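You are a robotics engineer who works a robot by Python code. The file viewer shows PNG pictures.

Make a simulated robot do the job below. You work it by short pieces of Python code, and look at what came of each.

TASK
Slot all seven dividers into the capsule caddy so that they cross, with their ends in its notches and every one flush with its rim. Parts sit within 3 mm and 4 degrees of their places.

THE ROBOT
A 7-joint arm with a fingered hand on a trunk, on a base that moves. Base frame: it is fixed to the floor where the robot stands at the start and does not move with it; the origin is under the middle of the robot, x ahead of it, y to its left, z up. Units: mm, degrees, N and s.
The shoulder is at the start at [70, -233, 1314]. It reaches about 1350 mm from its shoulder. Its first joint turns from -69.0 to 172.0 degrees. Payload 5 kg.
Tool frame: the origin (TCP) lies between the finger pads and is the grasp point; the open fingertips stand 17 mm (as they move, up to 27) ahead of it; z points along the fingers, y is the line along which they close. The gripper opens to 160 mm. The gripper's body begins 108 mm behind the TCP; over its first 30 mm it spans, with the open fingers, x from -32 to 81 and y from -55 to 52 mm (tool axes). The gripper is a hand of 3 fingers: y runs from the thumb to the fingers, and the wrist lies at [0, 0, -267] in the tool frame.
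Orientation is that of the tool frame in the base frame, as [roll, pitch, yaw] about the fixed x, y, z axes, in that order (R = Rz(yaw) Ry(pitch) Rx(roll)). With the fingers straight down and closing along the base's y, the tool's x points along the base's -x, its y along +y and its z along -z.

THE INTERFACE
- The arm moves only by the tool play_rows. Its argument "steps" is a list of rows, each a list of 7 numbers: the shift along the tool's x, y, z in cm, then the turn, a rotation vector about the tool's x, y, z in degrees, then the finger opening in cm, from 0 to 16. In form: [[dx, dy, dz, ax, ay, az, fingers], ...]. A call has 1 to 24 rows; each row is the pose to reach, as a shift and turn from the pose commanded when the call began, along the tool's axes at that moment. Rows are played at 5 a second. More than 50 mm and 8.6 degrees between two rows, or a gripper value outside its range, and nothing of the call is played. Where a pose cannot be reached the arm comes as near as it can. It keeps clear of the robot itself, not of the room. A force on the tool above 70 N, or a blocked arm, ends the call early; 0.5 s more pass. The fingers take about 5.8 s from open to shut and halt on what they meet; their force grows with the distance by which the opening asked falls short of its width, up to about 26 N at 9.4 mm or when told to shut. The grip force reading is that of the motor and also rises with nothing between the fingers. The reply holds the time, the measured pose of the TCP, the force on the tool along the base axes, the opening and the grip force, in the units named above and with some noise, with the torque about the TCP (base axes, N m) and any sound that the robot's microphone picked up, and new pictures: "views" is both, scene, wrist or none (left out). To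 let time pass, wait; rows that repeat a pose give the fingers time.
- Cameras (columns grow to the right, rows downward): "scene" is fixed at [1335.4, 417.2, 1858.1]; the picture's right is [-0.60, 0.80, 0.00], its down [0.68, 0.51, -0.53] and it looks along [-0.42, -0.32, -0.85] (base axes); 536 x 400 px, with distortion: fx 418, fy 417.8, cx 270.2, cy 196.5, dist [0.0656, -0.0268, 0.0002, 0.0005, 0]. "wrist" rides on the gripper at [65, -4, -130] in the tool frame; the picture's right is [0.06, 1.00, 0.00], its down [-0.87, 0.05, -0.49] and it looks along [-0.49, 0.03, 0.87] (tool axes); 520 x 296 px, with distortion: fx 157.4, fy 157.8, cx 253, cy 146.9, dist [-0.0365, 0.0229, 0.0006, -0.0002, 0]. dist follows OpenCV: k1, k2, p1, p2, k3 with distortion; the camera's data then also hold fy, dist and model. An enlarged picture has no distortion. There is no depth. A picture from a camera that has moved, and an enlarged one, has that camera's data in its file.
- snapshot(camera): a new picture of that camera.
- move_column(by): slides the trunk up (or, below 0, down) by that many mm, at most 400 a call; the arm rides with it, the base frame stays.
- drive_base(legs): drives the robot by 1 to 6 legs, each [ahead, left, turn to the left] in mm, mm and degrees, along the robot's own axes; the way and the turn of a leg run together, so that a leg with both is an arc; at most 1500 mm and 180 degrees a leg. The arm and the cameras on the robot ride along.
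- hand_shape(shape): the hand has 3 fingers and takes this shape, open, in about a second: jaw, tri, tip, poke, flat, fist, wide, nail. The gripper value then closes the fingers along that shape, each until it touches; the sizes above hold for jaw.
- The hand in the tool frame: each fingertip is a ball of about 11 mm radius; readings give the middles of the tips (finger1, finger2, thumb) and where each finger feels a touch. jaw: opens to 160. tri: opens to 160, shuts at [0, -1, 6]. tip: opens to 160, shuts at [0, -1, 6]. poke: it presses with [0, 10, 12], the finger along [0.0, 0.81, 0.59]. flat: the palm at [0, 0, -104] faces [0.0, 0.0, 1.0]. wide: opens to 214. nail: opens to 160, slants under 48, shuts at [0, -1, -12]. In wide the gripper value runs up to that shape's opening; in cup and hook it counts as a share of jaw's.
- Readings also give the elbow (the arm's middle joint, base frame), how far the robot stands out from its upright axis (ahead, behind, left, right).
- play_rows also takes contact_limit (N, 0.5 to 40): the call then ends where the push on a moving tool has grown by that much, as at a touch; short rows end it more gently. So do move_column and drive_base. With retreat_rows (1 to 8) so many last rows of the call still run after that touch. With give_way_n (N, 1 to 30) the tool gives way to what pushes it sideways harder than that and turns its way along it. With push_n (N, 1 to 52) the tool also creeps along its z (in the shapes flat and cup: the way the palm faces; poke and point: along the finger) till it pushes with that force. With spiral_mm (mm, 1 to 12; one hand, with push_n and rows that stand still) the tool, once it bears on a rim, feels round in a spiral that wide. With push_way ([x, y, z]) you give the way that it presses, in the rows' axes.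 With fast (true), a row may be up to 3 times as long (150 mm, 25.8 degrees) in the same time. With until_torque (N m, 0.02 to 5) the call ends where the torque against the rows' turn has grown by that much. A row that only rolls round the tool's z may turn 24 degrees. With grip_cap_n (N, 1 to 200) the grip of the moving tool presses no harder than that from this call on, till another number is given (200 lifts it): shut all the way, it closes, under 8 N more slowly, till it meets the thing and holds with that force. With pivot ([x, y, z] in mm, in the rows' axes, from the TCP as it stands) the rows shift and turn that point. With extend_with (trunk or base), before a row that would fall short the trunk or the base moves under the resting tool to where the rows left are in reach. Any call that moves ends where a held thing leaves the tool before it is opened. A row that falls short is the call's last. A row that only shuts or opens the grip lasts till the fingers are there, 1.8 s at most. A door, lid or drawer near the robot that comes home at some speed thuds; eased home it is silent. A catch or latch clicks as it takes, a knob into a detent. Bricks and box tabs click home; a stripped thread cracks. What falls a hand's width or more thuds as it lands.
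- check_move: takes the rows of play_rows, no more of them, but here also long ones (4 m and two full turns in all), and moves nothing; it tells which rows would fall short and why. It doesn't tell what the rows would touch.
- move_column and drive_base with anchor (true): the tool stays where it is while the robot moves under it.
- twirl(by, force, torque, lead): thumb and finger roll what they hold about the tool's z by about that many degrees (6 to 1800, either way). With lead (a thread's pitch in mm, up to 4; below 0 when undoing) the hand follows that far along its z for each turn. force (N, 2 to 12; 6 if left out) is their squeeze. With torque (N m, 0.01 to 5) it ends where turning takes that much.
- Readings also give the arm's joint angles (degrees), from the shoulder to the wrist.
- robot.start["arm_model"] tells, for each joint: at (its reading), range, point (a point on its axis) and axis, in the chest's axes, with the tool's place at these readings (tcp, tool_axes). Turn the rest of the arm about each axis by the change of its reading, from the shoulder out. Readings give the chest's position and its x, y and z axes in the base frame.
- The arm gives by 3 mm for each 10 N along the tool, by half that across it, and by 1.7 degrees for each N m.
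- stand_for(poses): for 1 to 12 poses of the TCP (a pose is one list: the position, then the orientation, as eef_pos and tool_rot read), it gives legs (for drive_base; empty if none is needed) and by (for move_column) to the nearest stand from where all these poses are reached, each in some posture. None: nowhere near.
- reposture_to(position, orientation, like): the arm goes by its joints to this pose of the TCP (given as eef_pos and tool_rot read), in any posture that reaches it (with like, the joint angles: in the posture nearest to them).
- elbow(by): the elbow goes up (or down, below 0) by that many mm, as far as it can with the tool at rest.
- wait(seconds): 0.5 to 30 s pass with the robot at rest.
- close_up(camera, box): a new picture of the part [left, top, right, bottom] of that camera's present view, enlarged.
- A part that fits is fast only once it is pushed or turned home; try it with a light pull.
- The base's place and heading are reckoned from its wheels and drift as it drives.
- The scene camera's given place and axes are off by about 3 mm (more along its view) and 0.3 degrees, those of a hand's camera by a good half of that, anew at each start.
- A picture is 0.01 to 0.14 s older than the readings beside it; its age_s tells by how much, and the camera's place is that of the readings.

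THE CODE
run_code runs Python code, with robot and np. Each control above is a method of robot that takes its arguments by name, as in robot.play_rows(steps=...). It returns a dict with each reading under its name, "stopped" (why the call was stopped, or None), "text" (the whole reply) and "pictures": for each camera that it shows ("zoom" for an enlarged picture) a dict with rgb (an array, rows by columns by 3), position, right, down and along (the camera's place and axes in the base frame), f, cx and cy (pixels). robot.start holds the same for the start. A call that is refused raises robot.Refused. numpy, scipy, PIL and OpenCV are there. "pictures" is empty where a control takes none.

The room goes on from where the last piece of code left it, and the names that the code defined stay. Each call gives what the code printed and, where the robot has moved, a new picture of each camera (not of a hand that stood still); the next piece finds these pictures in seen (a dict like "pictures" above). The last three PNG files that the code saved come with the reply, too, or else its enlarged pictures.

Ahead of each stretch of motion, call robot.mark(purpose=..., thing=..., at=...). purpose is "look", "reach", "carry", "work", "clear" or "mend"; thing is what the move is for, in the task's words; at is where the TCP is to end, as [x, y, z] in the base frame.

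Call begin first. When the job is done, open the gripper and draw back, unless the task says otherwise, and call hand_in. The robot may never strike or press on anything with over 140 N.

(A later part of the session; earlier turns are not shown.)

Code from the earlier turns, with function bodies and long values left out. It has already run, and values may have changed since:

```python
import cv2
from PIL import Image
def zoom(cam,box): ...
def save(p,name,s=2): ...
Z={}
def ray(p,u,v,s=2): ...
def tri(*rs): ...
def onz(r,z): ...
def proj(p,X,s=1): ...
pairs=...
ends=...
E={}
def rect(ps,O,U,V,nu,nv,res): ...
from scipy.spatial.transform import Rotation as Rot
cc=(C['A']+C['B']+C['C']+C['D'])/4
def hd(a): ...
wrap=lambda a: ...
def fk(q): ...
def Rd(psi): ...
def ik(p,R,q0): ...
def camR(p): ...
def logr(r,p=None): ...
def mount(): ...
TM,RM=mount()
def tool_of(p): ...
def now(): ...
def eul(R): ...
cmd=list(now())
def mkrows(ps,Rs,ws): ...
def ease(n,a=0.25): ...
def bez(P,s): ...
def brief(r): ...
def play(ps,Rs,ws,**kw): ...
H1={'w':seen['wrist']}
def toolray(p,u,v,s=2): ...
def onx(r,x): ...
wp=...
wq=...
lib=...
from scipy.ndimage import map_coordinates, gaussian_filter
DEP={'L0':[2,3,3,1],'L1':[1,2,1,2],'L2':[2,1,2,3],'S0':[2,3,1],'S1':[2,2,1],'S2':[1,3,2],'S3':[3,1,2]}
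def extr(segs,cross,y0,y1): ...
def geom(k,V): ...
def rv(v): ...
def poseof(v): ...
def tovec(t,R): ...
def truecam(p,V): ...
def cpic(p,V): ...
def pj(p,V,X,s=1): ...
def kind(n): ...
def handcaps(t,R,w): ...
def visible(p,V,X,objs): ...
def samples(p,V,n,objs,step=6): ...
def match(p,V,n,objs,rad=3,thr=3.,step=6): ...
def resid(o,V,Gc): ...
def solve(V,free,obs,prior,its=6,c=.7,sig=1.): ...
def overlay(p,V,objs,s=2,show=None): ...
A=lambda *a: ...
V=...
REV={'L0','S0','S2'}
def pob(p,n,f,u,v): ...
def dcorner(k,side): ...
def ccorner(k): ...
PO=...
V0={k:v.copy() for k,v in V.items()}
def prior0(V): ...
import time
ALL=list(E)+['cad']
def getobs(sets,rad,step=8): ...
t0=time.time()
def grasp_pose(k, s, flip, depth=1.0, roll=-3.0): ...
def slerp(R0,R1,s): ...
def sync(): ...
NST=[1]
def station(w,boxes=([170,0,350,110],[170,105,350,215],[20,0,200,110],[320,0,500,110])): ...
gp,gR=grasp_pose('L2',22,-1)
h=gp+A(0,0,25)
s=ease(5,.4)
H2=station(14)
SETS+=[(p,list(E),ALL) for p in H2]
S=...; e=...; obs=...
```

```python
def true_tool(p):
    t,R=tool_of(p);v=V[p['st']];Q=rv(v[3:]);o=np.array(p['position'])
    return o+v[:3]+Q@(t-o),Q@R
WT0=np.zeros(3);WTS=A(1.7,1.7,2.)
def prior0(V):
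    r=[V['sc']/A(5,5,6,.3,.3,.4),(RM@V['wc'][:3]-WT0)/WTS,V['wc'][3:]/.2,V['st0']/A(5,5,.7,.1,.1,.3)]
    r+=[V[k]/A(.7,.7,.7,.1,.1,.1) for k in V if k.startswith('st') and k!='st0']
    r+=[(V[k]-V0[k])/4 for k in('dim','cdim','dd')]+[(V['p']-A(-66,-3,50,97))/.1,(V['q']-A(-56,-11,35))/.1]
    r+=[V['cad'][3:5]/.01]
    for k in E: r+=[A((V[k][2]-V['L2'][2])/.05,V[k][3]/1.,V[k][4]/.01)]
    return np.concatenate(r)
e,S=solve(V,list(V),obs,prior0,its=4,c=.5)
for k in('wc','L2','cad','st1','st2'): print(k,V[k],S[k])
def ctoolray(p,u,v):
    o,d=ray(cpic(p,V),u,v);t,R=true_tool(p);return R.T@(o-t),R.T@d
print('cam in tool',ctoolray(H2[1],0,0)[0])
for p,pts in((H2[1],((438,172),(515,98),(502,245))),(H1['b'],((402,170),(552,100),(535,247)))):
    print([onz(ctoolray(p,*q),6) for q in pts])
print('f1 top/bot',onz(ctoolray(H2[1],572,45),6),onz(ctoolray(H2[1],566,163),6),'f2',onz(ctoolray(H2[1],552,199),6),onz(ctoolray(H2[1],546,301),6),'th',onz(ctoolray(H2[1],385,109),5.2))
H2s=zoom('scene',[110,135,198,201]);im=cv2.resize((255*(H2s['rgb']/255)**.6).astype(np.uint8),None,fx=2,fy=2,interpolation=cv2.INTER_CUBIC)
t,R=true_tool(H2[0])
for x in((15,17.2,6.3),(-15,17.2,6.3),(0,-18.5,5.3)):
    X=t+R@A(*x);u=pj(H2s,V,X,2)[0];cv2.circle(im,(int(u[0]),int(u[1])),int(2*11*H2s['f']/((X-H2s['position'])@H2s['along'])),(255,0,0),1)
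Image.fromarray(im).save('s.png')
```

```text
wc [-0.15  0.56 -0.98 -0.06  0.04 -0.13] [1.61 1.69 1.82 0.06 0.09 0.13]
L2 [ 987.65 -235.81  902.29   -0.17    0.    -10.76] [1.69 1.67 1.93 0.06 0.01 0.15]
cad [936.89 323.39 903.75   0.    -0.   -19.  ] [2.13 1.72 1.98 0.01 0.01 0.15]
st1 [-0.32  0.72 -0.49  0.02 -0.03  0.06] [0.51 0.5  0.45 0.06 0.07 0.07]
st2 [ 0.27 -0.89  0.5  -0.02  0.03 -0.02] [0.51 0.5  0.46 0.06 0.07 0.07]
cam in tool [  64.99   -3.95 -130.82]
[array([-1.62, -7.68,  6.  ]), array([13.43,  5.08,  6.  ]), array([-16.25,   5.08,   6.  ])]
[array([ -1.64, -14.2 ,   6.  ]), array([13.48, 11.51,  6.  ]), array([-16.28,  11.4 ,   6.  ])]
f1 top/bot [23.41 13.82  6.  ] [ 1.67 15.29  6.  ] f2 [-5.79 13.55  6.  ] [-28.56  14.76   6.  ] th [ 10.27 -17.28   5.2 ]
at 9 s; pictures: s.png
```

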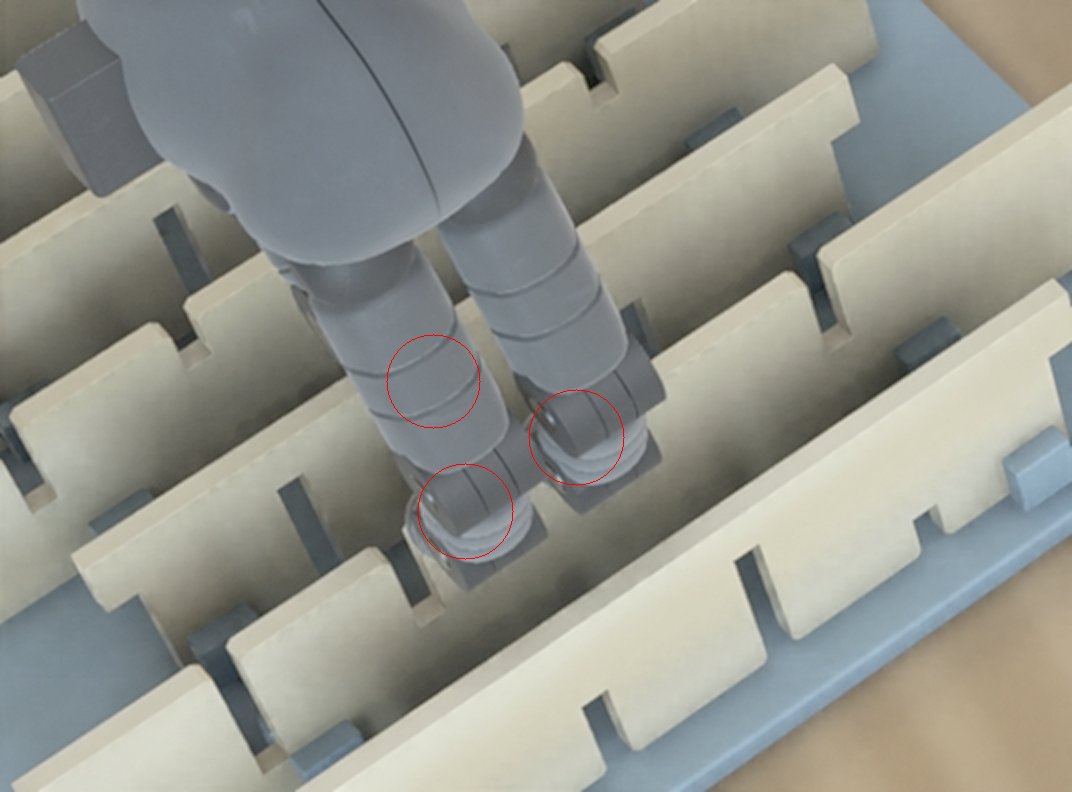

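```python
WT0=A(1.8,.4,-1.2);WTS=A(.5,.3,1.)
e,S=solve(V,list(V),obs,prior0,its=4,c=.5)
cmd[0],cmd[1]=true_tool(H2[0]);print(cmd[0],eul(cmd[1]))
gp,gR=grasp_pose('L2',22,-1,depth=1.5);print(gp,eul(gR))
s=ease(4,.4)
r=play(bez([cmd[0],gp+A(0,0,19),gp+A(0,0,15),gp],s),slerp(cmd[1],gR,[.5,1,1,1]),14,views='none',contact_limit=4)
print(r['text'])
def fitst(H,objs,fit=None,rads=(6,3,1.5)):
    st=H[0]['st']
    for rad in rads:
        ob=getobs([(p,fit or objs,objs) for p in H],rad);e,S=solve(V,[st],ob,lambda V:V[st]/A(.7,.7,.7,.1,.1,.1),c=rad/3)
    t,R=true_tool(H[0]);print(st,V[st],'res',round(e,2),'true',t,eul(R));return t,R
H3=station(14);fitst(H3,list(E))
Image.fromarray(np.vstack([overlay(H3[0],V,ALL),overlay(H3[1],V,ALL)])).save('o3.png')
```

```text
[1008.79 -240.58  925.25] [177.2   -0.15 169.27]
[1007.7  -238.66  901.18] [177.     0.   169.22]
t 10.7 stopped None eef [1009.2, -239.1, 902.2] [176.7, 0.3, 169.2] F [-0.3, -0.1, 0.0] M [-0.01, 0.03, -0.01] w 13.8 gf 0.0 tips [[15.0, 17.2, 6.1], [-14.5, 17.2, 6.4], [0.0, -19.1, 4.9]] q [106.7, 51.7, -122.5, 92.4, -67.7, 11.0, 50.8] chest [211.3, 201.4, 1314.4]
  joints allow a turn about the tool's z of [120.0, -230.0]
now [1008.38 -239.98  903.25] [176.7    0.19 169.21] cmd [1007.7  -238.66  901.18] [177.     0.   169.22]
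clock: 10.7
eef_pos: [1009.2, -239.1, 902.2]
tool_rot: [176.7, 0.3, 169.2]
contact_force: [-0.3, -0.1, 0.0]
moment: [-0.01, 0.03, -0.01]
gripper_width: 13.8
grip_force: 0.0
shape: jaw
fingertips: [[15.0, 17.2, 6.1], [-14.5, 17.2, 6.4], [0.0, -19.1, 4.9]]
joint angles: [106.7, 51.7, -122.5, 92.4, -67.7, 11.0, 50.8]
elbow: [641.4, -447.7, 1403.5]
joints allow a turn about the tool's z of: [120.0, -230.0]
trunk travel left (down, up): [-704.0, 236.0]
robot x, y, heading: [204.3, 208.0, 0.3]
stands out: [859.0, 280.0, 280.0, 760.0]
chest position: [211.3, 201.4, 1314.4]
chest axes: [[1.0, 0.0023, -0.0046], [-0.0022, 1.0, 0.0053], [0.0046, -0.0053, 1.0]]
st3 [-0.13  1.87 -0.72 -0.03  0.02  0.01] res 0.12 true [1008.21 -238.17  902.51] [176.73   0.18 169.22]
at 11 s; pictures: scene, wrist, o3.png
```

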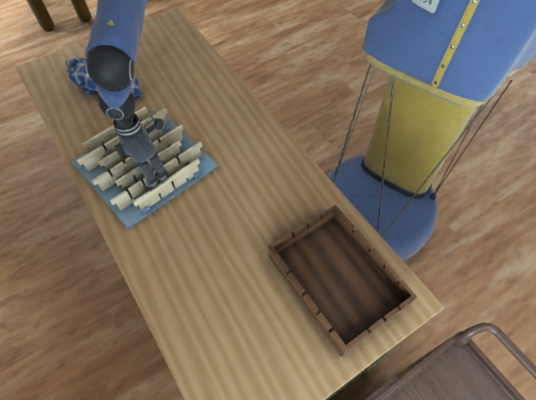

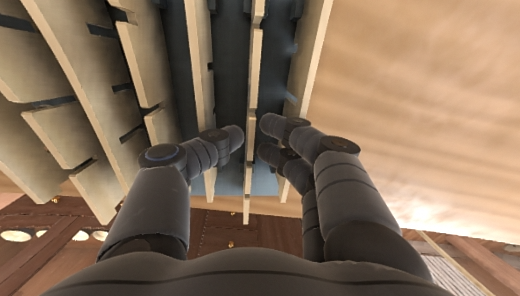

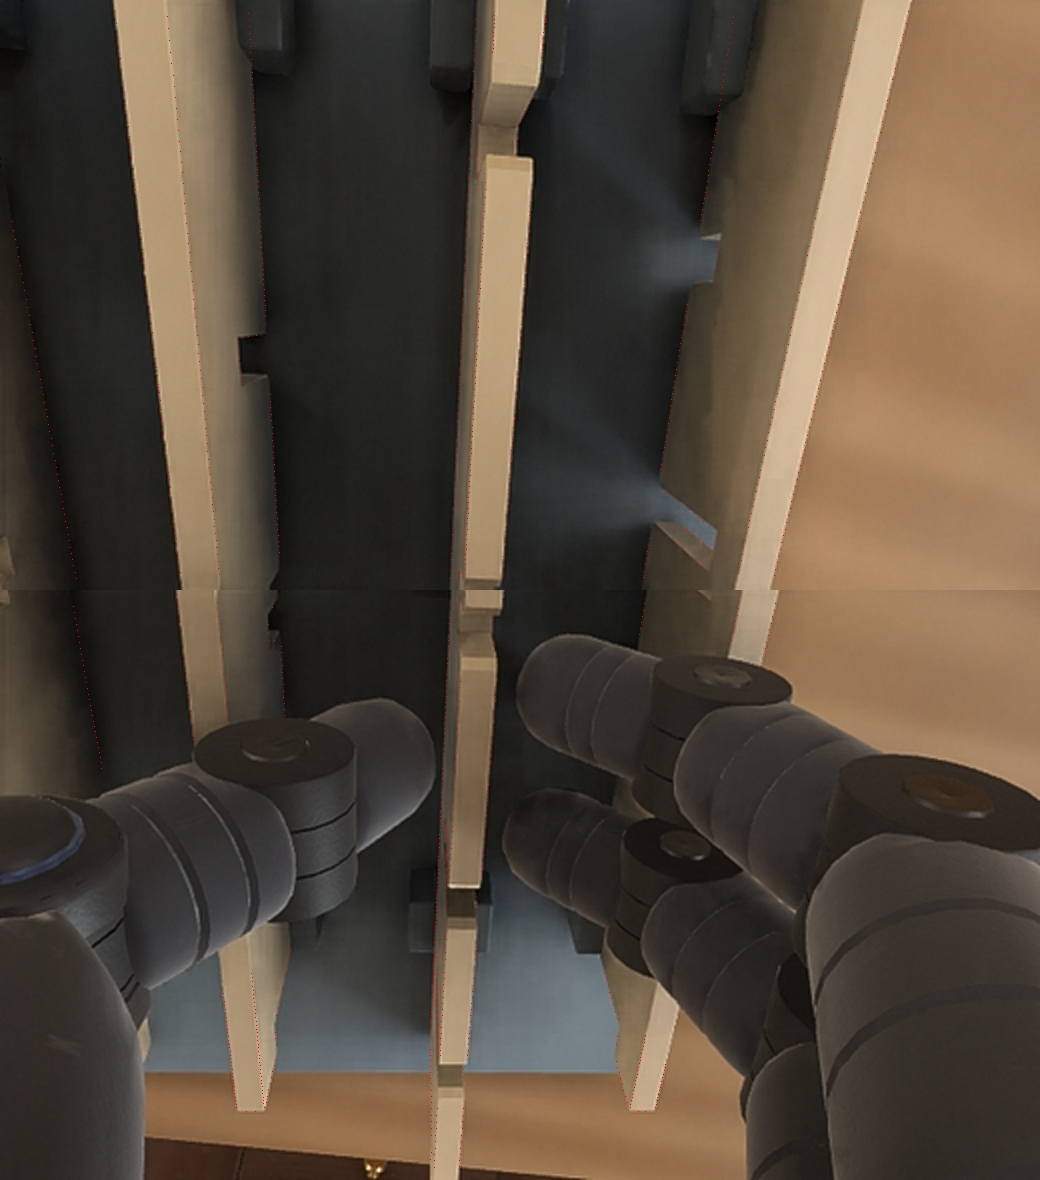

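```python
p1=cmd[0]-A(0,0,1.5)
r=play([p1,p1,p1],[cmd[1]]*3,[14,0,0],views='none',grip_cap_n=16)
H4=station(6);t,R=fitst(H4,list(E),[k for k in E if k!='L2'])
Image.fromarray(np.vstack([overlay(H4[0],V,ALL),overlay(H4[1],V,ALL)])).save('o3.png')
```

```text
t 12.0 stopped None eef [1008.2, -239.0, 899.5] [176.7, 0.3, 169.2] F [-0.4, 0.0, -0.7] M [-0.01, -0.04, -0.01] w 2.7 gf 15.9 tips [[14.3, 11.0, 5.4], [-14.7, 11.2, 5.7], [0.1, -11.8, 3.3]] q [106.6, 51.8, -122.6, 92.5, -67.5, 10.9, 50.8] chest [211.2, 201.6, 1314.4]
  mean force [0.17, 0.1, -0.07]
  touch [[15.4, 3.1, 4.6], [-14.7, 3.1, 4.5], [0.5, -2.7, 4.9]]
  joints allow a turn about the tool's z of [120.0, -230.0]
now [1007.49 -239.84  897.75] [176.79   0.12 169.23] cmd [1007.7  -238.66  899.68] [177.     0.   169.22]
st4 [-0.26  1.5   2.06  0.03 -0.05  0.03] res 0.14 true [1007.34 -238.24  899.87] [176.76   0.16 169.26]
at 12 s; pictures: scene, wrist, o3.png
```

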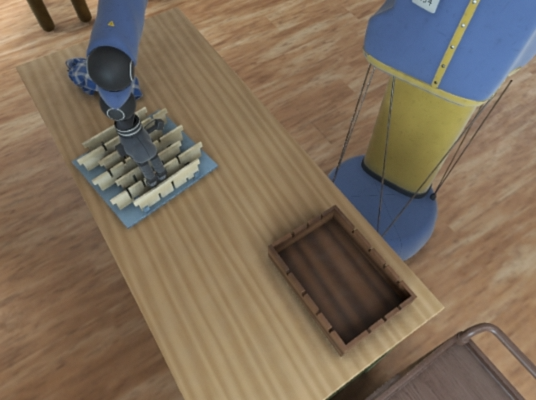

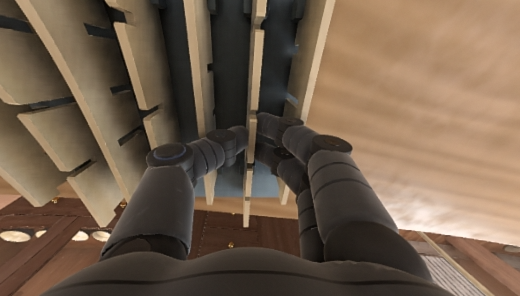

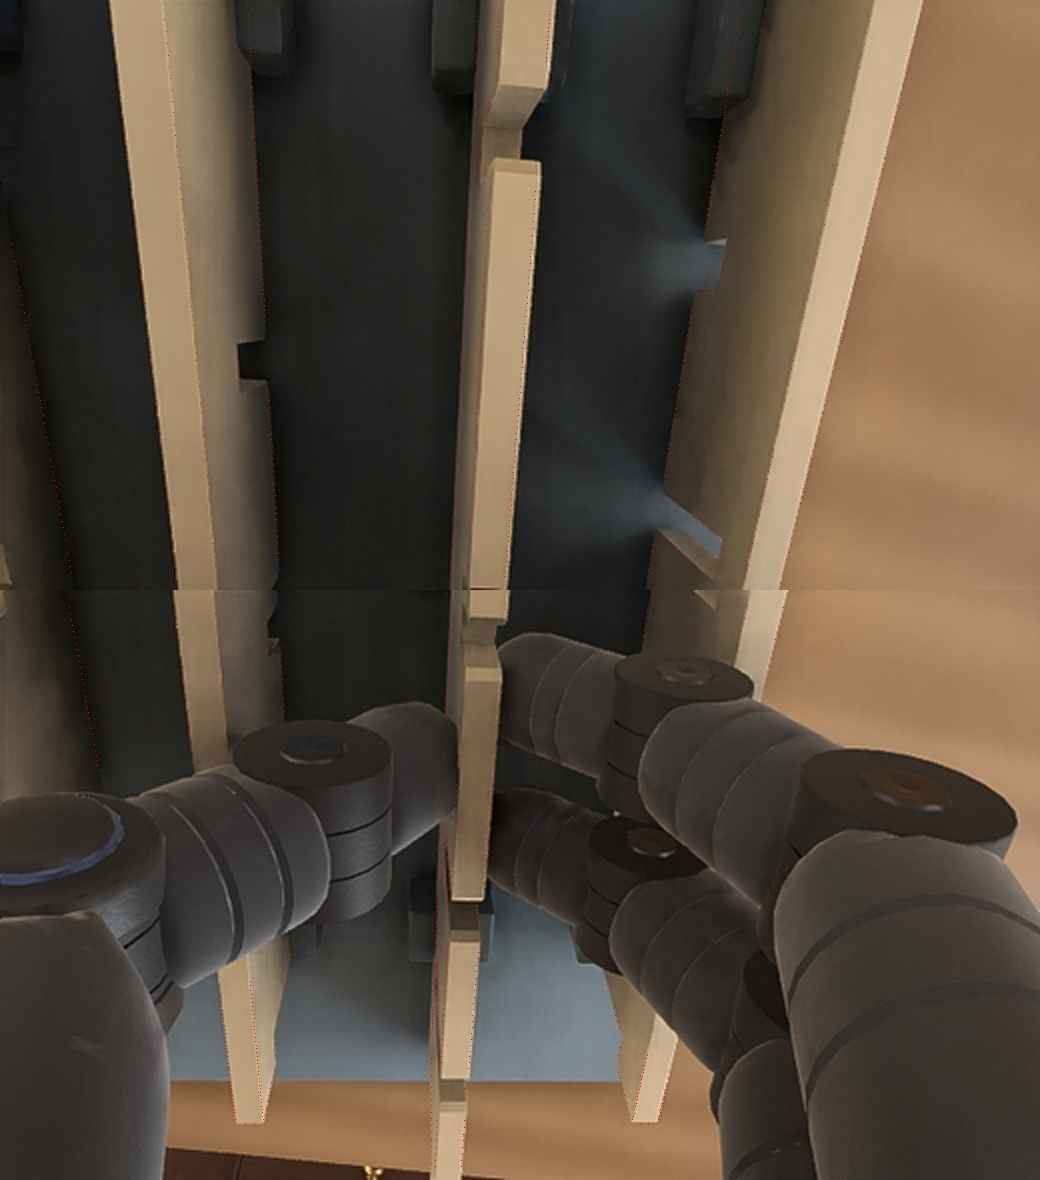

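```python
PL={'L2':('q',0),'L0':('q',1),'L1':('q',2),'S1':('p',0),'S2':('p',1),'S0':('p',2),'S3':('p',3)}
def seat(k,cad='cad'):
    t,R=poseof(V[cad]);a,i=PL[k]
    return (t+R@A(V['q'][i],0,0),R@rv([0,0,90])) if a=='q' else (t+R@A(0,V['p'][i],0),R)
def rel(a,b): return a[1].T@(b[0]-a[0]),a[1].T@b[1]
def comp(a,b): return a[0]+a[1]@b[0],a[1]@b[1]
def inv(a): return -a[1].T@a[0],a[1].T
def ramp(n,a,b,e=.35): return np.r_[np.zeros(a),ease(b-a,e),np.ones(n-b)]
def arc(p1,R1,ztop,n=24,up=7,h0=4,h1=22,dn=17,turn=None,e=.25):
    p0,R0=cmd;sh=ramp(n,h0,h1,e)
    z=p0[2]+(ztop-p0[2])*ramp(n,0,up)+(p1[2]-ztop)*ramp(n,dn,n)
    ps=np.c_[p0[:2]+sh[:,None]*(p1-p0)[:2],z]
    e0,e1=eul(R0),eul(R1);d=wrap(e1-e0)
    if turn is not None: d[2]=turn+wrap(d[2]-turn)
    Rs=[Rot.from_euler('xyz',e0+d*t,degrees=True).as_matrix() for t in sh]
    print('max step',np.linalg.norm(np.diff(np.vstack([p0,ps]),axis=0),axis=1).max().round(1),(abs(d[2])*np.diff(sh).max()).round(1),'first',np.c_[ps[:7,2]-p0[2],np.linalg.norm(ps[:7,:2]-p0[:2],axis=1)].round().tolist())
    return ps,Rs
cmd[0],cmd[1]=t,R
hold=rel((t,R),poseof(V['L2']));hold=(hold[0]+A(0,.8,0),hold[1]);print(hold[0],eul(hold[1]))
sp,sR=seat('L2');tp,tR=comp((sp+A(0,0,67),sR),inv(hold));print(tp,eul(tR))
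ps,Rs=arc(tp,tR,1005)
robot.mark(purpose='carry',thing='long divider',at=(tp-A(0,0,67)).tolist())
r=play(ps,Rs,0,views='none')
```

```text
[21.56  0.18 -2.88] [ 176.58   -0.16 -179.95]
[889.49 362.86 968.27] [ 176.59    0.16 -108.98]
max step 45.2 6.0 first [[5.0, 0.0], [19.0, 0.0], [41.0, 0.0], [64.0, 0.0], [87.0, 5.0], [101.0, 20.0], [105.0, 45.0]]
t 17.1 stopped None eef [892.5, 364.0, 967.5] [176.3, 0.1, -109.2] F [-0.2, -0.1, -0.9] M [-0.01, 0.02, 0.0] w 2.6 gf 16.5 tips [[14.3, 11.0, 5.4], [-14.7, 11.2, 5.7], [0.1, -11.8, 3.3]] q [108.1, 4.9, -112.0, 97.5, -66.1, 18.5, 21.8] chest [211.7, 205.2, 1313.2]
  touch [[14.8, 3.4, 4.6], [-15.4, 3.2, 5.3], [-0.4, -2.8, 5.0]]
  joints allow a turn about the tool's z of [150.0, -210.0]
now [894.75 364.93 968.44] [ 176.32    0.02 -109.11] cmd [889.49 362.86 968.27] [ 176.59    0.16 -108.98]
at 17 s; pictures: scene, wrist
```

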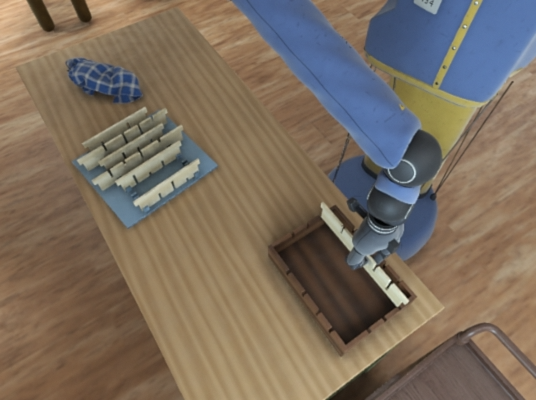

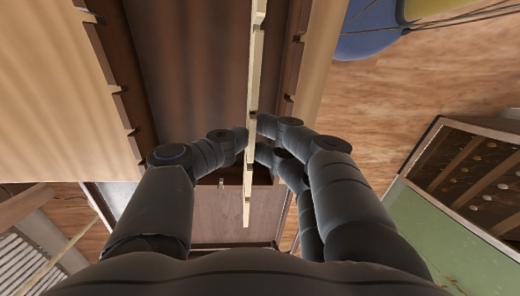

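```python
sc_full=robot.start['pictures']['scene']
def szoom(X,hand=None):
    u,v=pj(sc_full,V,X)[0];u=int(np.clip(u,44,492));v=int(np.clip(v,33,367))
    p=zoom('scene',[u-44,v-33,u+44,v+33])
    if hand: p['hand']=hand
    return p
CB=([170,0,350,110],[170,125,350,235],[40,20,220,130],[200,160,290,212])
def err(k,n):
    t,R=rel(seat(k),poseof(V[n]));e=eul(R);l=139 if k[0]=='L' else 97
    print(n,'top',t,'rpy',e,'bottom ends',t+R@A(-l,0,-56),t+R@A(l,0,-56));return t,R
H5=station(6,CB);t,R=fitst(H5,['cad'],rads=(10,6,3,1.5))
V['L2_h']=tovec(*comp((t,R),hold));dt,dR=poseof(V['L2_h'])
S5=[szoom(dt+dR@A(x,0,-45),(t,R,6)) for x in(-105,105)]
err('L2','L2_h')
ob=['cad','L2_h']
Image.fromarray(np.vstack([overlay(H5[0],V,ob),overlay(H5[1],V,ob)])).save('o3.png')
Image.fromarray(overlay(S5[0],V,ob)).save('o1.png');Image.fromarray(overlay(S5[1],V,ob)).save('o2.png')
```

```text
st5 [-0.69 -0.95 -1.11 -0.04  0.06 -0.01] res 0.17 true [893.95 363.89 967.27] [ 176.29   -0.03 -109.12]
L2_h top [ 2.43 -3.85 66.07] rpy [ 0.3   0.2  -0.14] bottom ends [-136.76   -3.22   10.55] [141.24  -3.89   9.59]
at 17 s; pictures: o3.png, o1.png, o2.png
```

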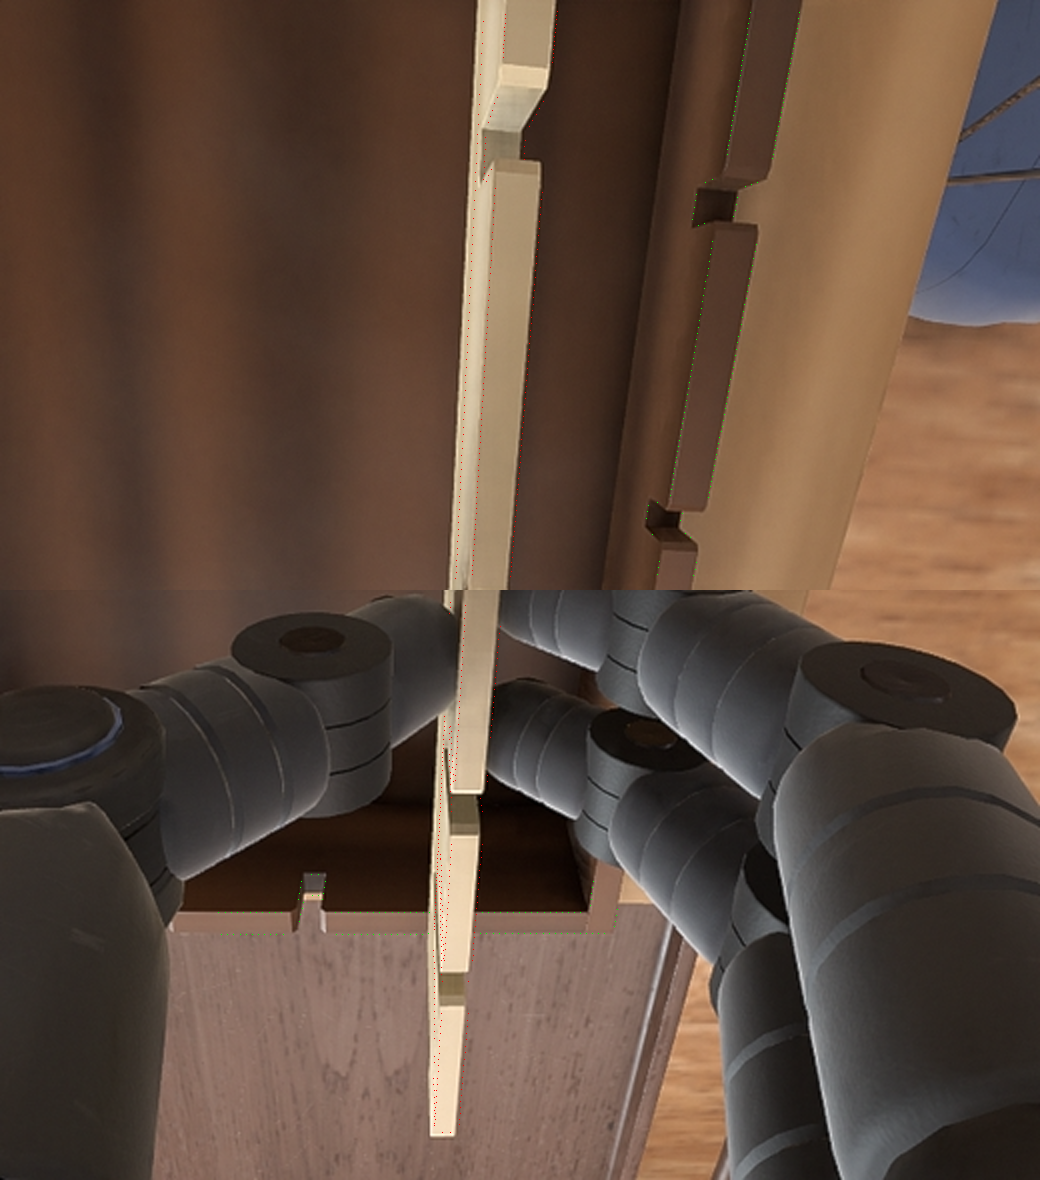

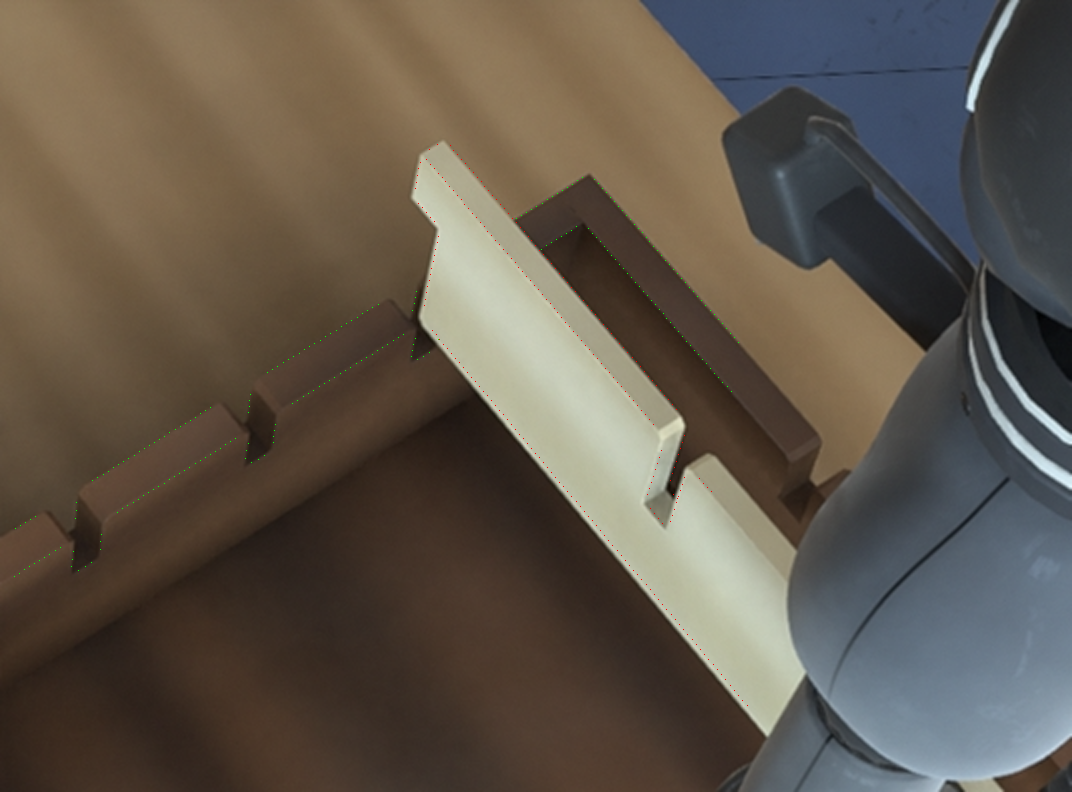

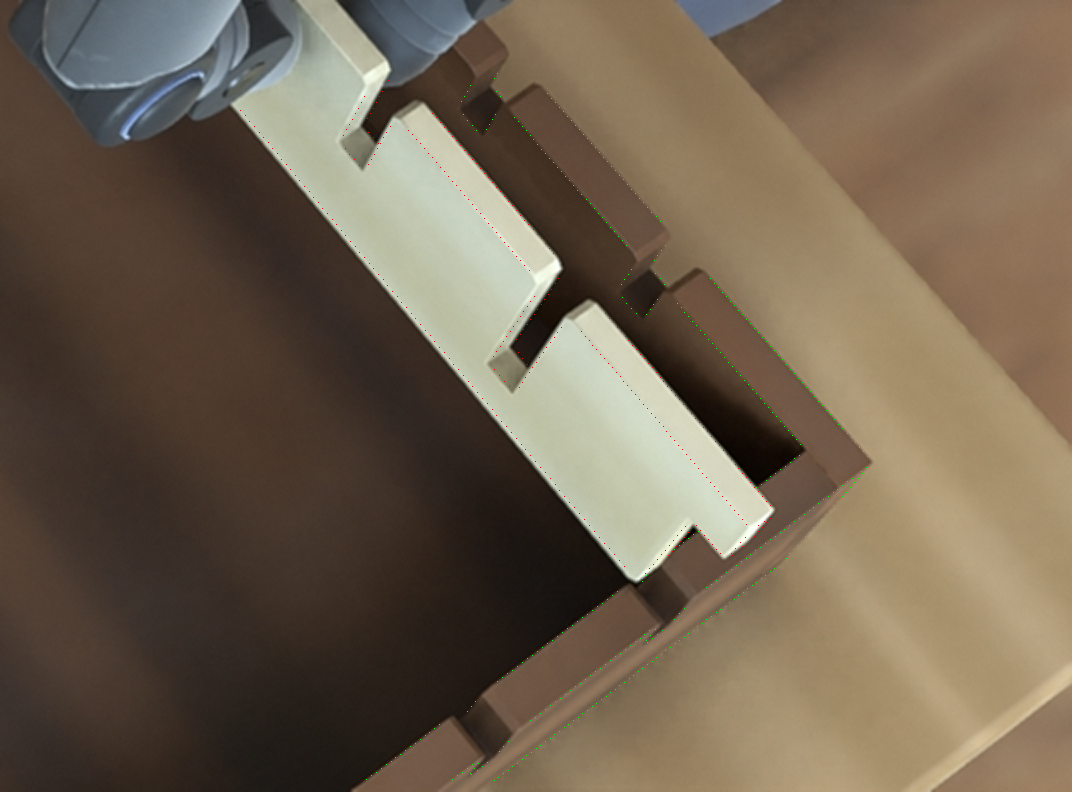

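```python
SETS+=[(p,list(E),ALL) for p in H3]+[(p,[k for k in E if k!='L2'],ALL) for p in H4]
NEW=[(p,ob,ob) for p in H5+S5]
base=getobs(SETS,1.5)
for rad in(3,2,1.5):
    obs=base+getobs(NEW,rad,5);e,S=solve(V,list(V),obs,prior0,its=3,c=.5);print(e)
SETS+=NEW
for k in V: print(k,V[k],S[k])
err('L2','L2_h');t,R=true_tool(H5[0]);print(t,eul(R));h2=rel((t,R),poseof(V['L2_h']));print(h2[0],eul(h2[1]))
```

```text
0.1515071670046238
0.14591300499213739
0.14251548092832358
dim [296.93 212.87   5.97  56.16  17.58   9.02   7.22] [0.23 0.18 0.01 0.09 0.11 0.06 0.03]
cdim [297.93 213.76   8.93   7.31  17.86  56.    63.91] [0.24 0.19 0.03 0.1  0.14 4.   0.24]
p [-66.02  -3.01  50.    97.05] [0.06 0.04 0.05 0.07]
q [-56.05 -11.03  35.01] [0.06 0.05 0.05]
dd [0.5] [0.06]
sc [ 0.82  4.46  3.69 -0.37 -0.05  0.18] [1.17 0.87 1.17 0.03 0.05 0.07]
wc [ 0.64 -1.23 -2.21 -0.07 -0.   -0.05] [0.29 0.6  0.88 0.05 0.06 0.08]
st0 [ 2.28  7.08  0.21  0.02 -0.03 -0.1 ] [1.02 1.06 0.53 0.05 0.06 0.06]
st1 [-0.21  0.08 -0.6   0.03 -0.02  0.06] [0.37 0.34 0.32 0.05 0.06 0.05]
cad [936.11 324.1  904.15   0.    -0.   -19.09] [0.74 0.51 1.08 0.01 0.01 0.08]
S0 [ 944.28 -451.75  902.29    0.74   -0.    169.17] [0.74 0.5  1.04 0.29 0.01 0.1 ]
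L0 [ 950.76 -407.98  902.3     0.41    0.    169.13] [0.69 0.48 1.04 0.13 0.01 0.09]
S1 [ 960.83 -365.26  902.31   -0.31    0.    -10.84] [0.65 0.46 1.04 0.1  0.01 0.09]
L1 [ 971.84 -322.92  902.29   -0.28    0.    -10.87] [0.61 0.45 1.04 0.08 0.01 0.09]
S2 [ 977.41 -278.84  902.27    0.1     0.    169.13] [0.57 0.45 1.04 0.06 0.01 0.09]
L2 [ 985.76 -235.53  902.29   -0.17    0.    -10.86] [0.54 0.44 1.04 0.05 0.01 0.09]
S3 [ 994.08 -192.3   902.31   -0.05    0.    -10.85] [0.52 0.45 1.04 0.05 0.01 0.09]
st2 [ 0.38 -1.56  0.35 -0.03  0.04 -0.03] [0.37 0.34 0.32 0.05 0.06 0.05]
st3 [-0.01  1.2  -0.87 -0.03  0.02 -0.  ] [0.36 0.34 0.32 0.05 0.06 0.05]
st4 [-0.14  0.84  1.91  0.03 -0.04  0.02] [0.37 0.34 0.32 0.05 0.06 0.05]
st5 [-0.09 -0.74 -0.9  -0.03 -0.01 -0.02] [0.63 0.54 0.41 0.05 0.06 0.05]
L2_h [887.8  342.99 970.75  -0.65  -0.3   70.61] [0.74 0.52 1.08 0.05 0.07 0.09]
L2_h top [ 2.05 -4.22 66.59] rpy [-0.65 -0.3  -0.3 ] bottom ends [-136.65   -4.14    9.88] [141.34  -5.58  11.32]
[894.7  364.13 967.51] [ 176.34   -0.   -109.12]
[22.23 -0.2  -3.26] [ 175.69    0.32 -179.75]
at 17 s; pictures: none, as the robot has not moved
```

```python
PLACED=[]
def measure(k,show=False,w=6):
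    global hold
    n=k+'_h';H=station(w,CB);st=H[0]['st'];fixed=['cad']+PLACED;ob=fixed+[n]
    V[n]=tovec(*comp(tool_of(H[0]),hold))
    dt,dR=poseof(V[n]);l=105 if k[0]=='L' else 60
    Ss=[szoom(dt+dR@A(x,0,-45),(*tool_of(H[0]),w)) for x in(-l,l)]
    c0=V['cad'].copy();rels={m:rel(poseof(c0),poseof(V[m])) for m in PLACED}
    for rad in(4,2,1.5):
        solve(V,['cad'],getobs([(p,['cad'],ob) for p in Ss],rad,5),lambda V:(V['cad']-c0)/A(2,2,.001,.001,.001,.5),c=.5)
    if abs(V['cad']-c0).max()<.2: V['cad']=c0
    else:
        print('caddy moved',V['cad']-c0)
        for m in PLACED: V[m]=tovec(*comp(poseof(V['cad']),rels[m]))
    tR=fitst(H,ob,fixed,rads=(10,6,3,1.5));V[n]=tovec(*comp(tR,hold));v0=V[n].copy()
    for rad in(4,2.5,1.5):
        o=getobs([(p,ob,ob) for p in H]+[(p,[n],ob) for p in Ss],rad,5)
        e,S=solve(V,[st,n],o,lambda V:np.r_[V[st]/A(.9,.9,.9,.06,.06,.06),(V[n]-v0)/A(3,3,3,2,2,2)],c=.5)
    tR=true_tool(H[0]);hold=rel(tR,poseof(V[n]));print('res',round(e,2),'sd',S[n],'hold',hold[0],eul(hold[1]),'off',tR[0]-cmd[0]);err(k,n)
    if show:
        Image.fromarray(np.vstack([overlay(H[0],V,ob),overlay(H[1],V,ob)])).save('o3.png')
        Image.fromarray(overlay(Ss[0],V,ob)).save('o1.png');Image.fromarray(overlay(Ss[1],V,ob)).save('o2.png')
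    else: Image.fromarray(np.hstack([overlay(p,V,ob,1) for p in Ss])).save('o1.png')
    return tR
def rawof(target,tR):
    return cmd[0]+target[0]-tR[0],target[1]@tR[1].T@cmd[1]
def lower(k,tR,z,n=3,**kw):
    sp,sR=seat(k);p1,R1=rawof(comp((sp+A(0,0,z),sR),inv(hold)),tR)
    s=ease(n,.35);sh=np.minimum(1,(np.arange(n)+1)/2)
    ps=cmd[0]+np.c_[sh,sh,s]*(p1-cmd[0])
    return play(ps,slerp(cmd[1],R1,sh),0,views='none',**kw)
hold=h2
r=lower('L2',(t,R),59.5)
tR=measure('L2')
```

```text
t 17.9 stopped None eef [889.3, 362.5, 961.4] [175.8, -0.3, -109.2] F [-0.2, -0.6, -0.5] M [0.04, -0.02, -0.01] w 2.6 gf 16.0 tips [[14.3, 11.0, 5.4], [-14.7, 11.2, 5.7], [0.1, -11.8, 3.3]] q [107.6, 5.0, -112.2, 97.9, -66.1, 18.2, 22.0] chest [211.8, 205.3, 1313.2]
  touch [[14.8, 2.5, 4.8], [-14.5, 2.7, 4.6], [-0.3, -3.1, 5.4]]
  joints allow a turn about the tool's z of [150.0, -210.0]
now [889.9  362.55 960.74] [ 176.05   -0.29 -109.16] cmd [884.68 362.34 961.07] [ 175.93   -0.13 -108.68]
st6 [-0.05 -0.36 -0.18 -0.03  0.02  0.01] res 0.12 true [889.78 362.13 960.52] [ 176.04   -0.33 -109.15]
res 0.17 sd [0.08 0.05 0.15 0.04 0.06 0.02] hold [22.26 -0.2  -3.29] [ 175.69    0.34 -179.75] off [ 5.08 -0.21 -0.54]
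L2_h top [-1.46 -0.22 59.77] rpy [-0.35  0.01 -0.32] bottom ends [-140.47    0.22    3.79] [137.53  -1.35   3.76]
at 18 s; pictures: scene, wrist, o1.png
```

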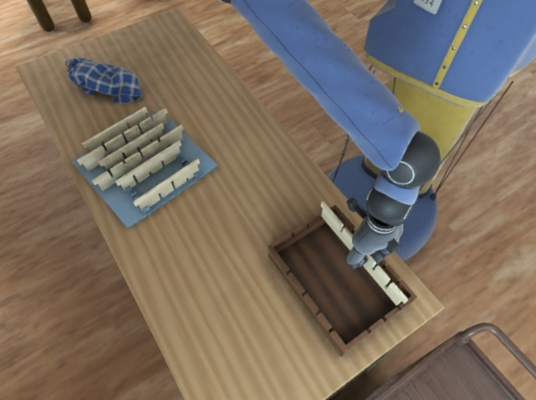

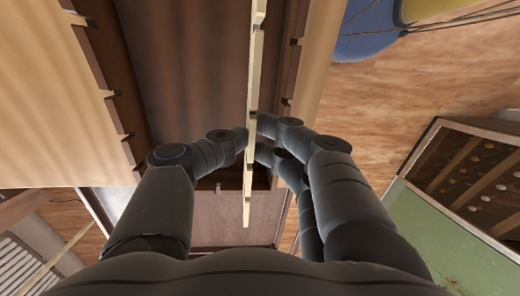

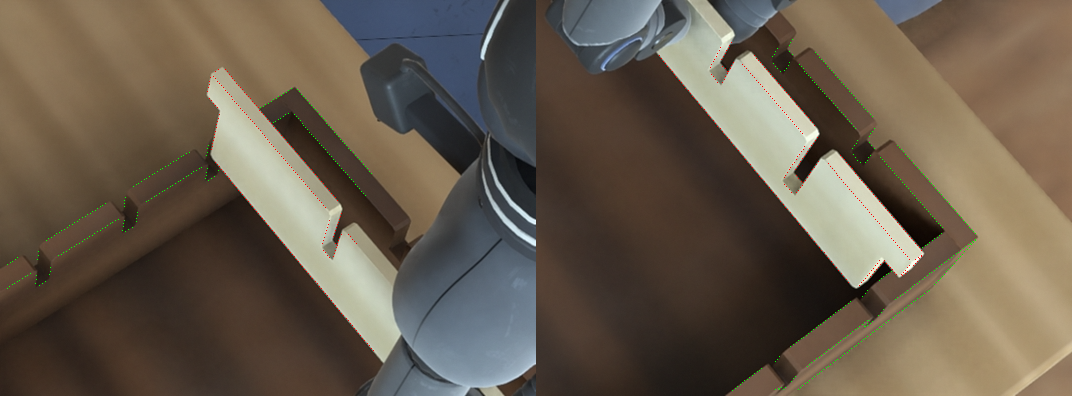

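```python
r=lower('L2',tR,22,n=8,contact_limit=4)
tR=measure('L2')
```

```text
t 20.2 stopped None eef [888.3, 363.1, 921.8] [175.5, -0.1, -108.6] F [-0.1, -0.3, -0.4] M [-0.02, 0.01, -0.01] w 2.6 gf 16.4 tips [[14.3, 11.0, 5.4], [-14.7, 11.2, 5.7], [0.1, -11.8, 3.3]] q [105.3, 4.4, -113.9, 97.1, -64.2, 16.4, 21.2] chest [211.8, 205.2, 1312.7]
  touch [[13.9, 3.2, 5.3], [-15.0, 2.9, 4.6], [0.1, -3.1, 4.9]]
  joints allow a turn about the tool's z of [150.0, -210.0]
now [888.62 364.31 923.92] [ 175.44    0.   -108.56] cmd [884.81 363.84 923.3 ] [ 175.59   -0.12 -108.36]
st7 [ 0.87 -0.36 -0.95 -0.11 -0.07 -0.01] res 0.13 true [889.66 363.7  922.84] [ 175.54   -0.08 -108.57]
res 0.16 sd [0.06 0.06 0.13 0.04 0.07 0.02] hold [22.18 -0.19 -3.42] [ 175.67    0.28 -179.77] off [ 4.83 -0.19 -0.43]
L2_h top [ 0.01  0.14 22.14] rpy [ 0.14 -0.18  0.28] bottom ends [-138.82   -0.4   -34.3 ] [139.18   0.95 -33.42]
at 20 s; pictures: scene, wrist, o1.png
```

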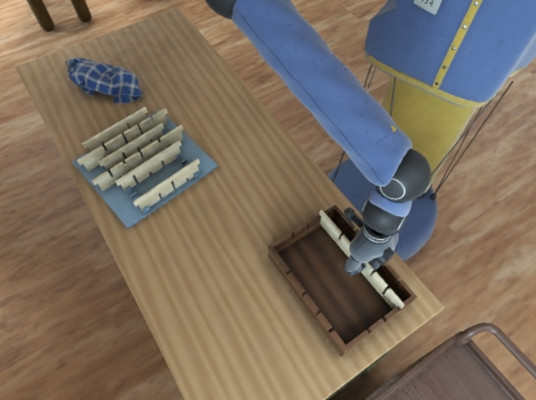

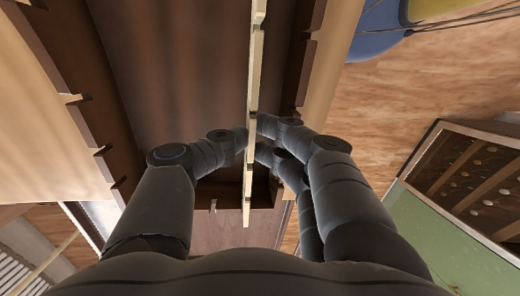

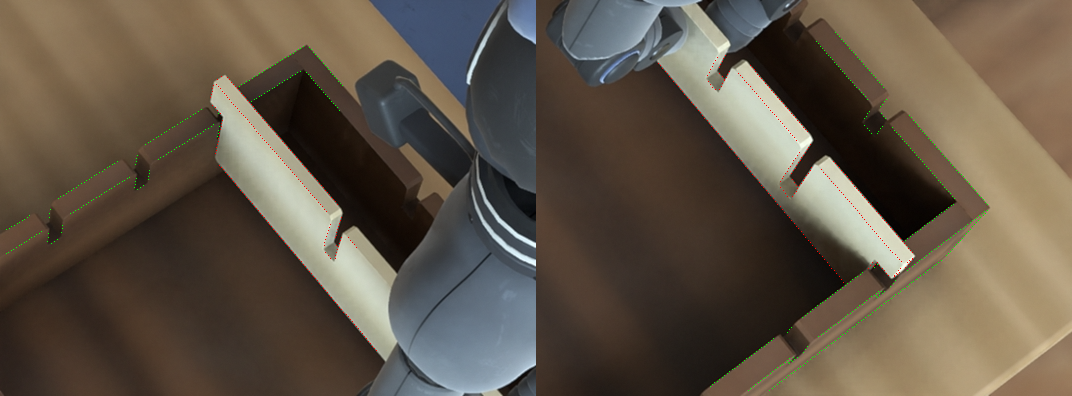

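```python
r=lower('L2',tR,-0.8,n=6,contact_limit=6)
tR=measure('L2')
```

```text
t 21.9 stopped None eef [888.3, 362.4, 900.6] [175.5, -0.1, -108.6] F [0.2, 0.7, 0.7] M [0.07, 0.04, -0.01] w 2.6 gf 16.1 tips [[14.3, 11.0, 5.4], [-14.7, 11.2, 5.7], [0.1, -11.8, 3.3]] q [103.7, 4.2, -114.7, 96.5, -63.5, 15.0, 20.8] chest [211.5, 205.3, 1312.7]
  touch [[15.0, 3.2, 6.9], [-14.7, 2.9, 4.8], [0.2, -2.3, 4.8]]
  joints allow a turn about the tool's z of [150.0, -210.0]
now [889.05 363.15 901.05] [ 175.58   -0.02 -108.61] cmd [885.05 363.75 900.29] [ 175.72   -0.3  -108.64]
st8 [ 0.86 -0.27 -0.41  0.04  0.01  0.  ] res 0.14 true [889.88 362.97 900.68] [ 175.55    0.01 -108.61]
res 0.17 sd [0.06 0.07 0.14 0.05 0.07 0.02] hold [22.11 -0.11 -3.64] [ 175.99    0.05 -179.56] off [ 4.85 -0.79  0.42]
L2_h top [-0.5  -0.25  0.18] rpy [ 0.46 -0.01  0.05] bottom ends [-139.5     0.08  -55.83] [138.5    0.32 -55.8 ]
at 22 s; pictures: scene, wrist, o1.png
```

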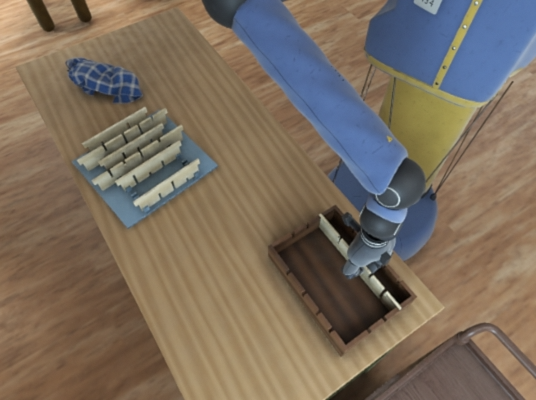

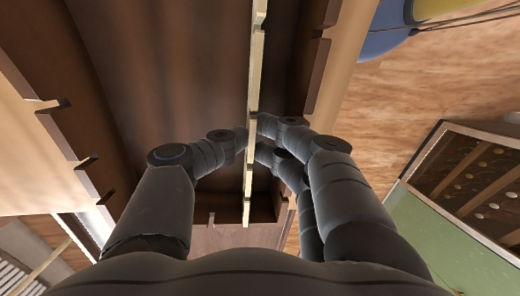

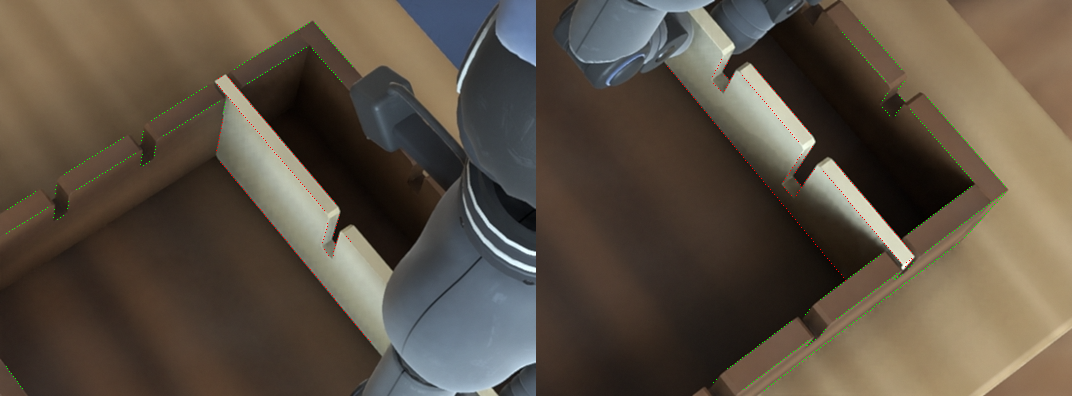

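```python
OFFC=tR[0]-cmd[0];OFFC[2]=-.4;OFFC[1]=0
OFFR=true_tool(H4[0])[0]-A(1007.34,-238.24,899.87);print(OFFC,OFFR)
def grasp_pose(k,s,flip,depth=2.5,roll=-3.5):
    t,R=poseof(V[k]);yaw=V[k][5]
    Rt=Rd(yaw+(0 if flip>0 else 180))@rv([roll,0,0])
    c=t+hd(yaw)*s-A(0,0,5.7+depth)
    return c-Rt@A(0,0,5.7),Rt
RACK=list(E)
def release(k,name):
    V[k+'_p']=V[k+'_h'].copy();PLACED.append(k+'_p');RACK.remove(k)
    robot.mark(purpose='clear',thing=name,at=(cmd[0]+OFFC).tolist())
    return play([cmd[0]]*1,[cmd[1]]*1,14,views='none')
def goto_rack(k,s,name,turn):
    gp,gR=grasp_pose(k,s,-1)
    ps,Rs=arc(gp-OFFR+A(0,0,27),gR,985,up=7,h0=2,h1=23,dn=16,turn=turn,e=.2)
    print(robot.check_move(steps=mkrows(ps,Rs,[14]*24))['text'])
    robot.mark(purpose='reach',thing=name,at=gp.tolist())
    play(ps,Rs,14,views='none')
    H=station(14);tR=fitst(H,RACK,rads=(10,6,3,1.5));print('to grasp',gp-tR[0],eul(gR)-eul(tR[1]),'off',tR[0]-cmd[0])
    Image.fromarray(np.vstack([np.hstack([overlay(H[i],V,RACK,1) for i in ii]) for ii in((0,1),(2,3))])).save('o3.png')
    return tR,H
gp,gR=grasp_pose('L0',22,-1);ps,Rs=arc(gp-OFFR+A(0,0,27),gR,985,up=7,h0=2,h1=23,dn=16,turn=98,e=.2)
ck=robot.check_move(steps=mkrows(ps,Rs,[14]*24))['text'];print(ck)
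if ck.startswith('every') and np.linalg.norm(np.diff(ps,axis=0),axis=1).max()<50:
    r=release('L2','long divider')
    if r['gripper_width']>10: tR,H9=goto_rack('L0',22,'long divider',98)
```

```text
[ 4.85  0.   -0.4 ] [ 0.1  -0.68 -0.16]
max step 46.7 5.8 first [[4.0, 0.0], [15.0, 0.0], [33.0, 5.0], [51.0, 22.0], [70.0, 49.0], [81.0, 87.0], [85.0, 133.0]]
every row is in reach
fingertips at the last pose, as now bent (base frame): [[942.0, -418.0, 922.0], [913.0, -412.0, 922.0], [932.0, -392.0, 923.0]]
t 23.2 stopped None eef [888.9, 362.9, 901.4] [175.5, -0.1, -108.6] F [0.9, -0.4, 0.4] M [0.01, 0.04, 0.01] w 13.8 gf 0.1 tips [[15.0, 16.0, 6.1], [-15.2, 15.9, 6.8], [0.7, -18.0, 5.1]] q [103.7, 4.2, -114.7, 96.4, -63.6, 15.0, 20.7] chest [211.9, 205.2, 1312.7]
  mean force [0.47, -0.08, 1.0]
  touch [[15.2, 42.8, -1.4], [-15.0, 42.8, -2.4], None]
  joints allow a turn about the tool's z of [150.0, -210.0]
now [890.27 361.94 900.88] [ 175.52   -0.1  -108.6 ] cmd [885.05 363.75 900.29] [ 175.72   -0.3  -108.64]
max step 46.7 5.8 first [[4.0, 0.0], [15.0, 0.0], [33.0, 5.0], [51.0, 22.0], [70.0, 49.0], [81.0, 87.0], [85.0, 133.0]]
every row is in reach
fingertips at the last pose, as now bent (base frame): [[941.0, -423.0, 923.0], [912.0, -417.0, 923.0], [933.0, -386.0, 922.0]]
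t 28.5 stopped None eef [929.5, -404.0, 926.4] [176.4, 0.1, -11.2] F [0.4, 0.1, 0.2] M [0.01, 0.01, -0.05] w 13.7 gf 0.1 tips [[15.0, 17.7, 6.2], [-14.3, 17.9, 5.9], [-0.2, -19.4, 4.9]] q [118.3, 61.4, -134.7, 94.8, -72.2, 8.4, -139.0] chest [211.0, 200.3, 1314.9]
  joints allow a turn about the tool's z of [310.0, -30.0]
now [ 930.99 -401.43  927.82] [176.46   0.21 -11.06] cmd [ 929.12 -402.81  926.95] [176.5    0.   -10.87]
st9 [-0.96 -2.48  0.43 -0.19  0.01  0.05] res 0.25 true [ 929.99 -404.39  928.26] [176.27   0.19 -11.01]
to grasp [ -0.77   0.91 -28.47] [ 0.23 -0.19  0.14] off [ 0.87 -1.59  1.31]
at 28 s; pictures: scene, wrist, o3.png
```

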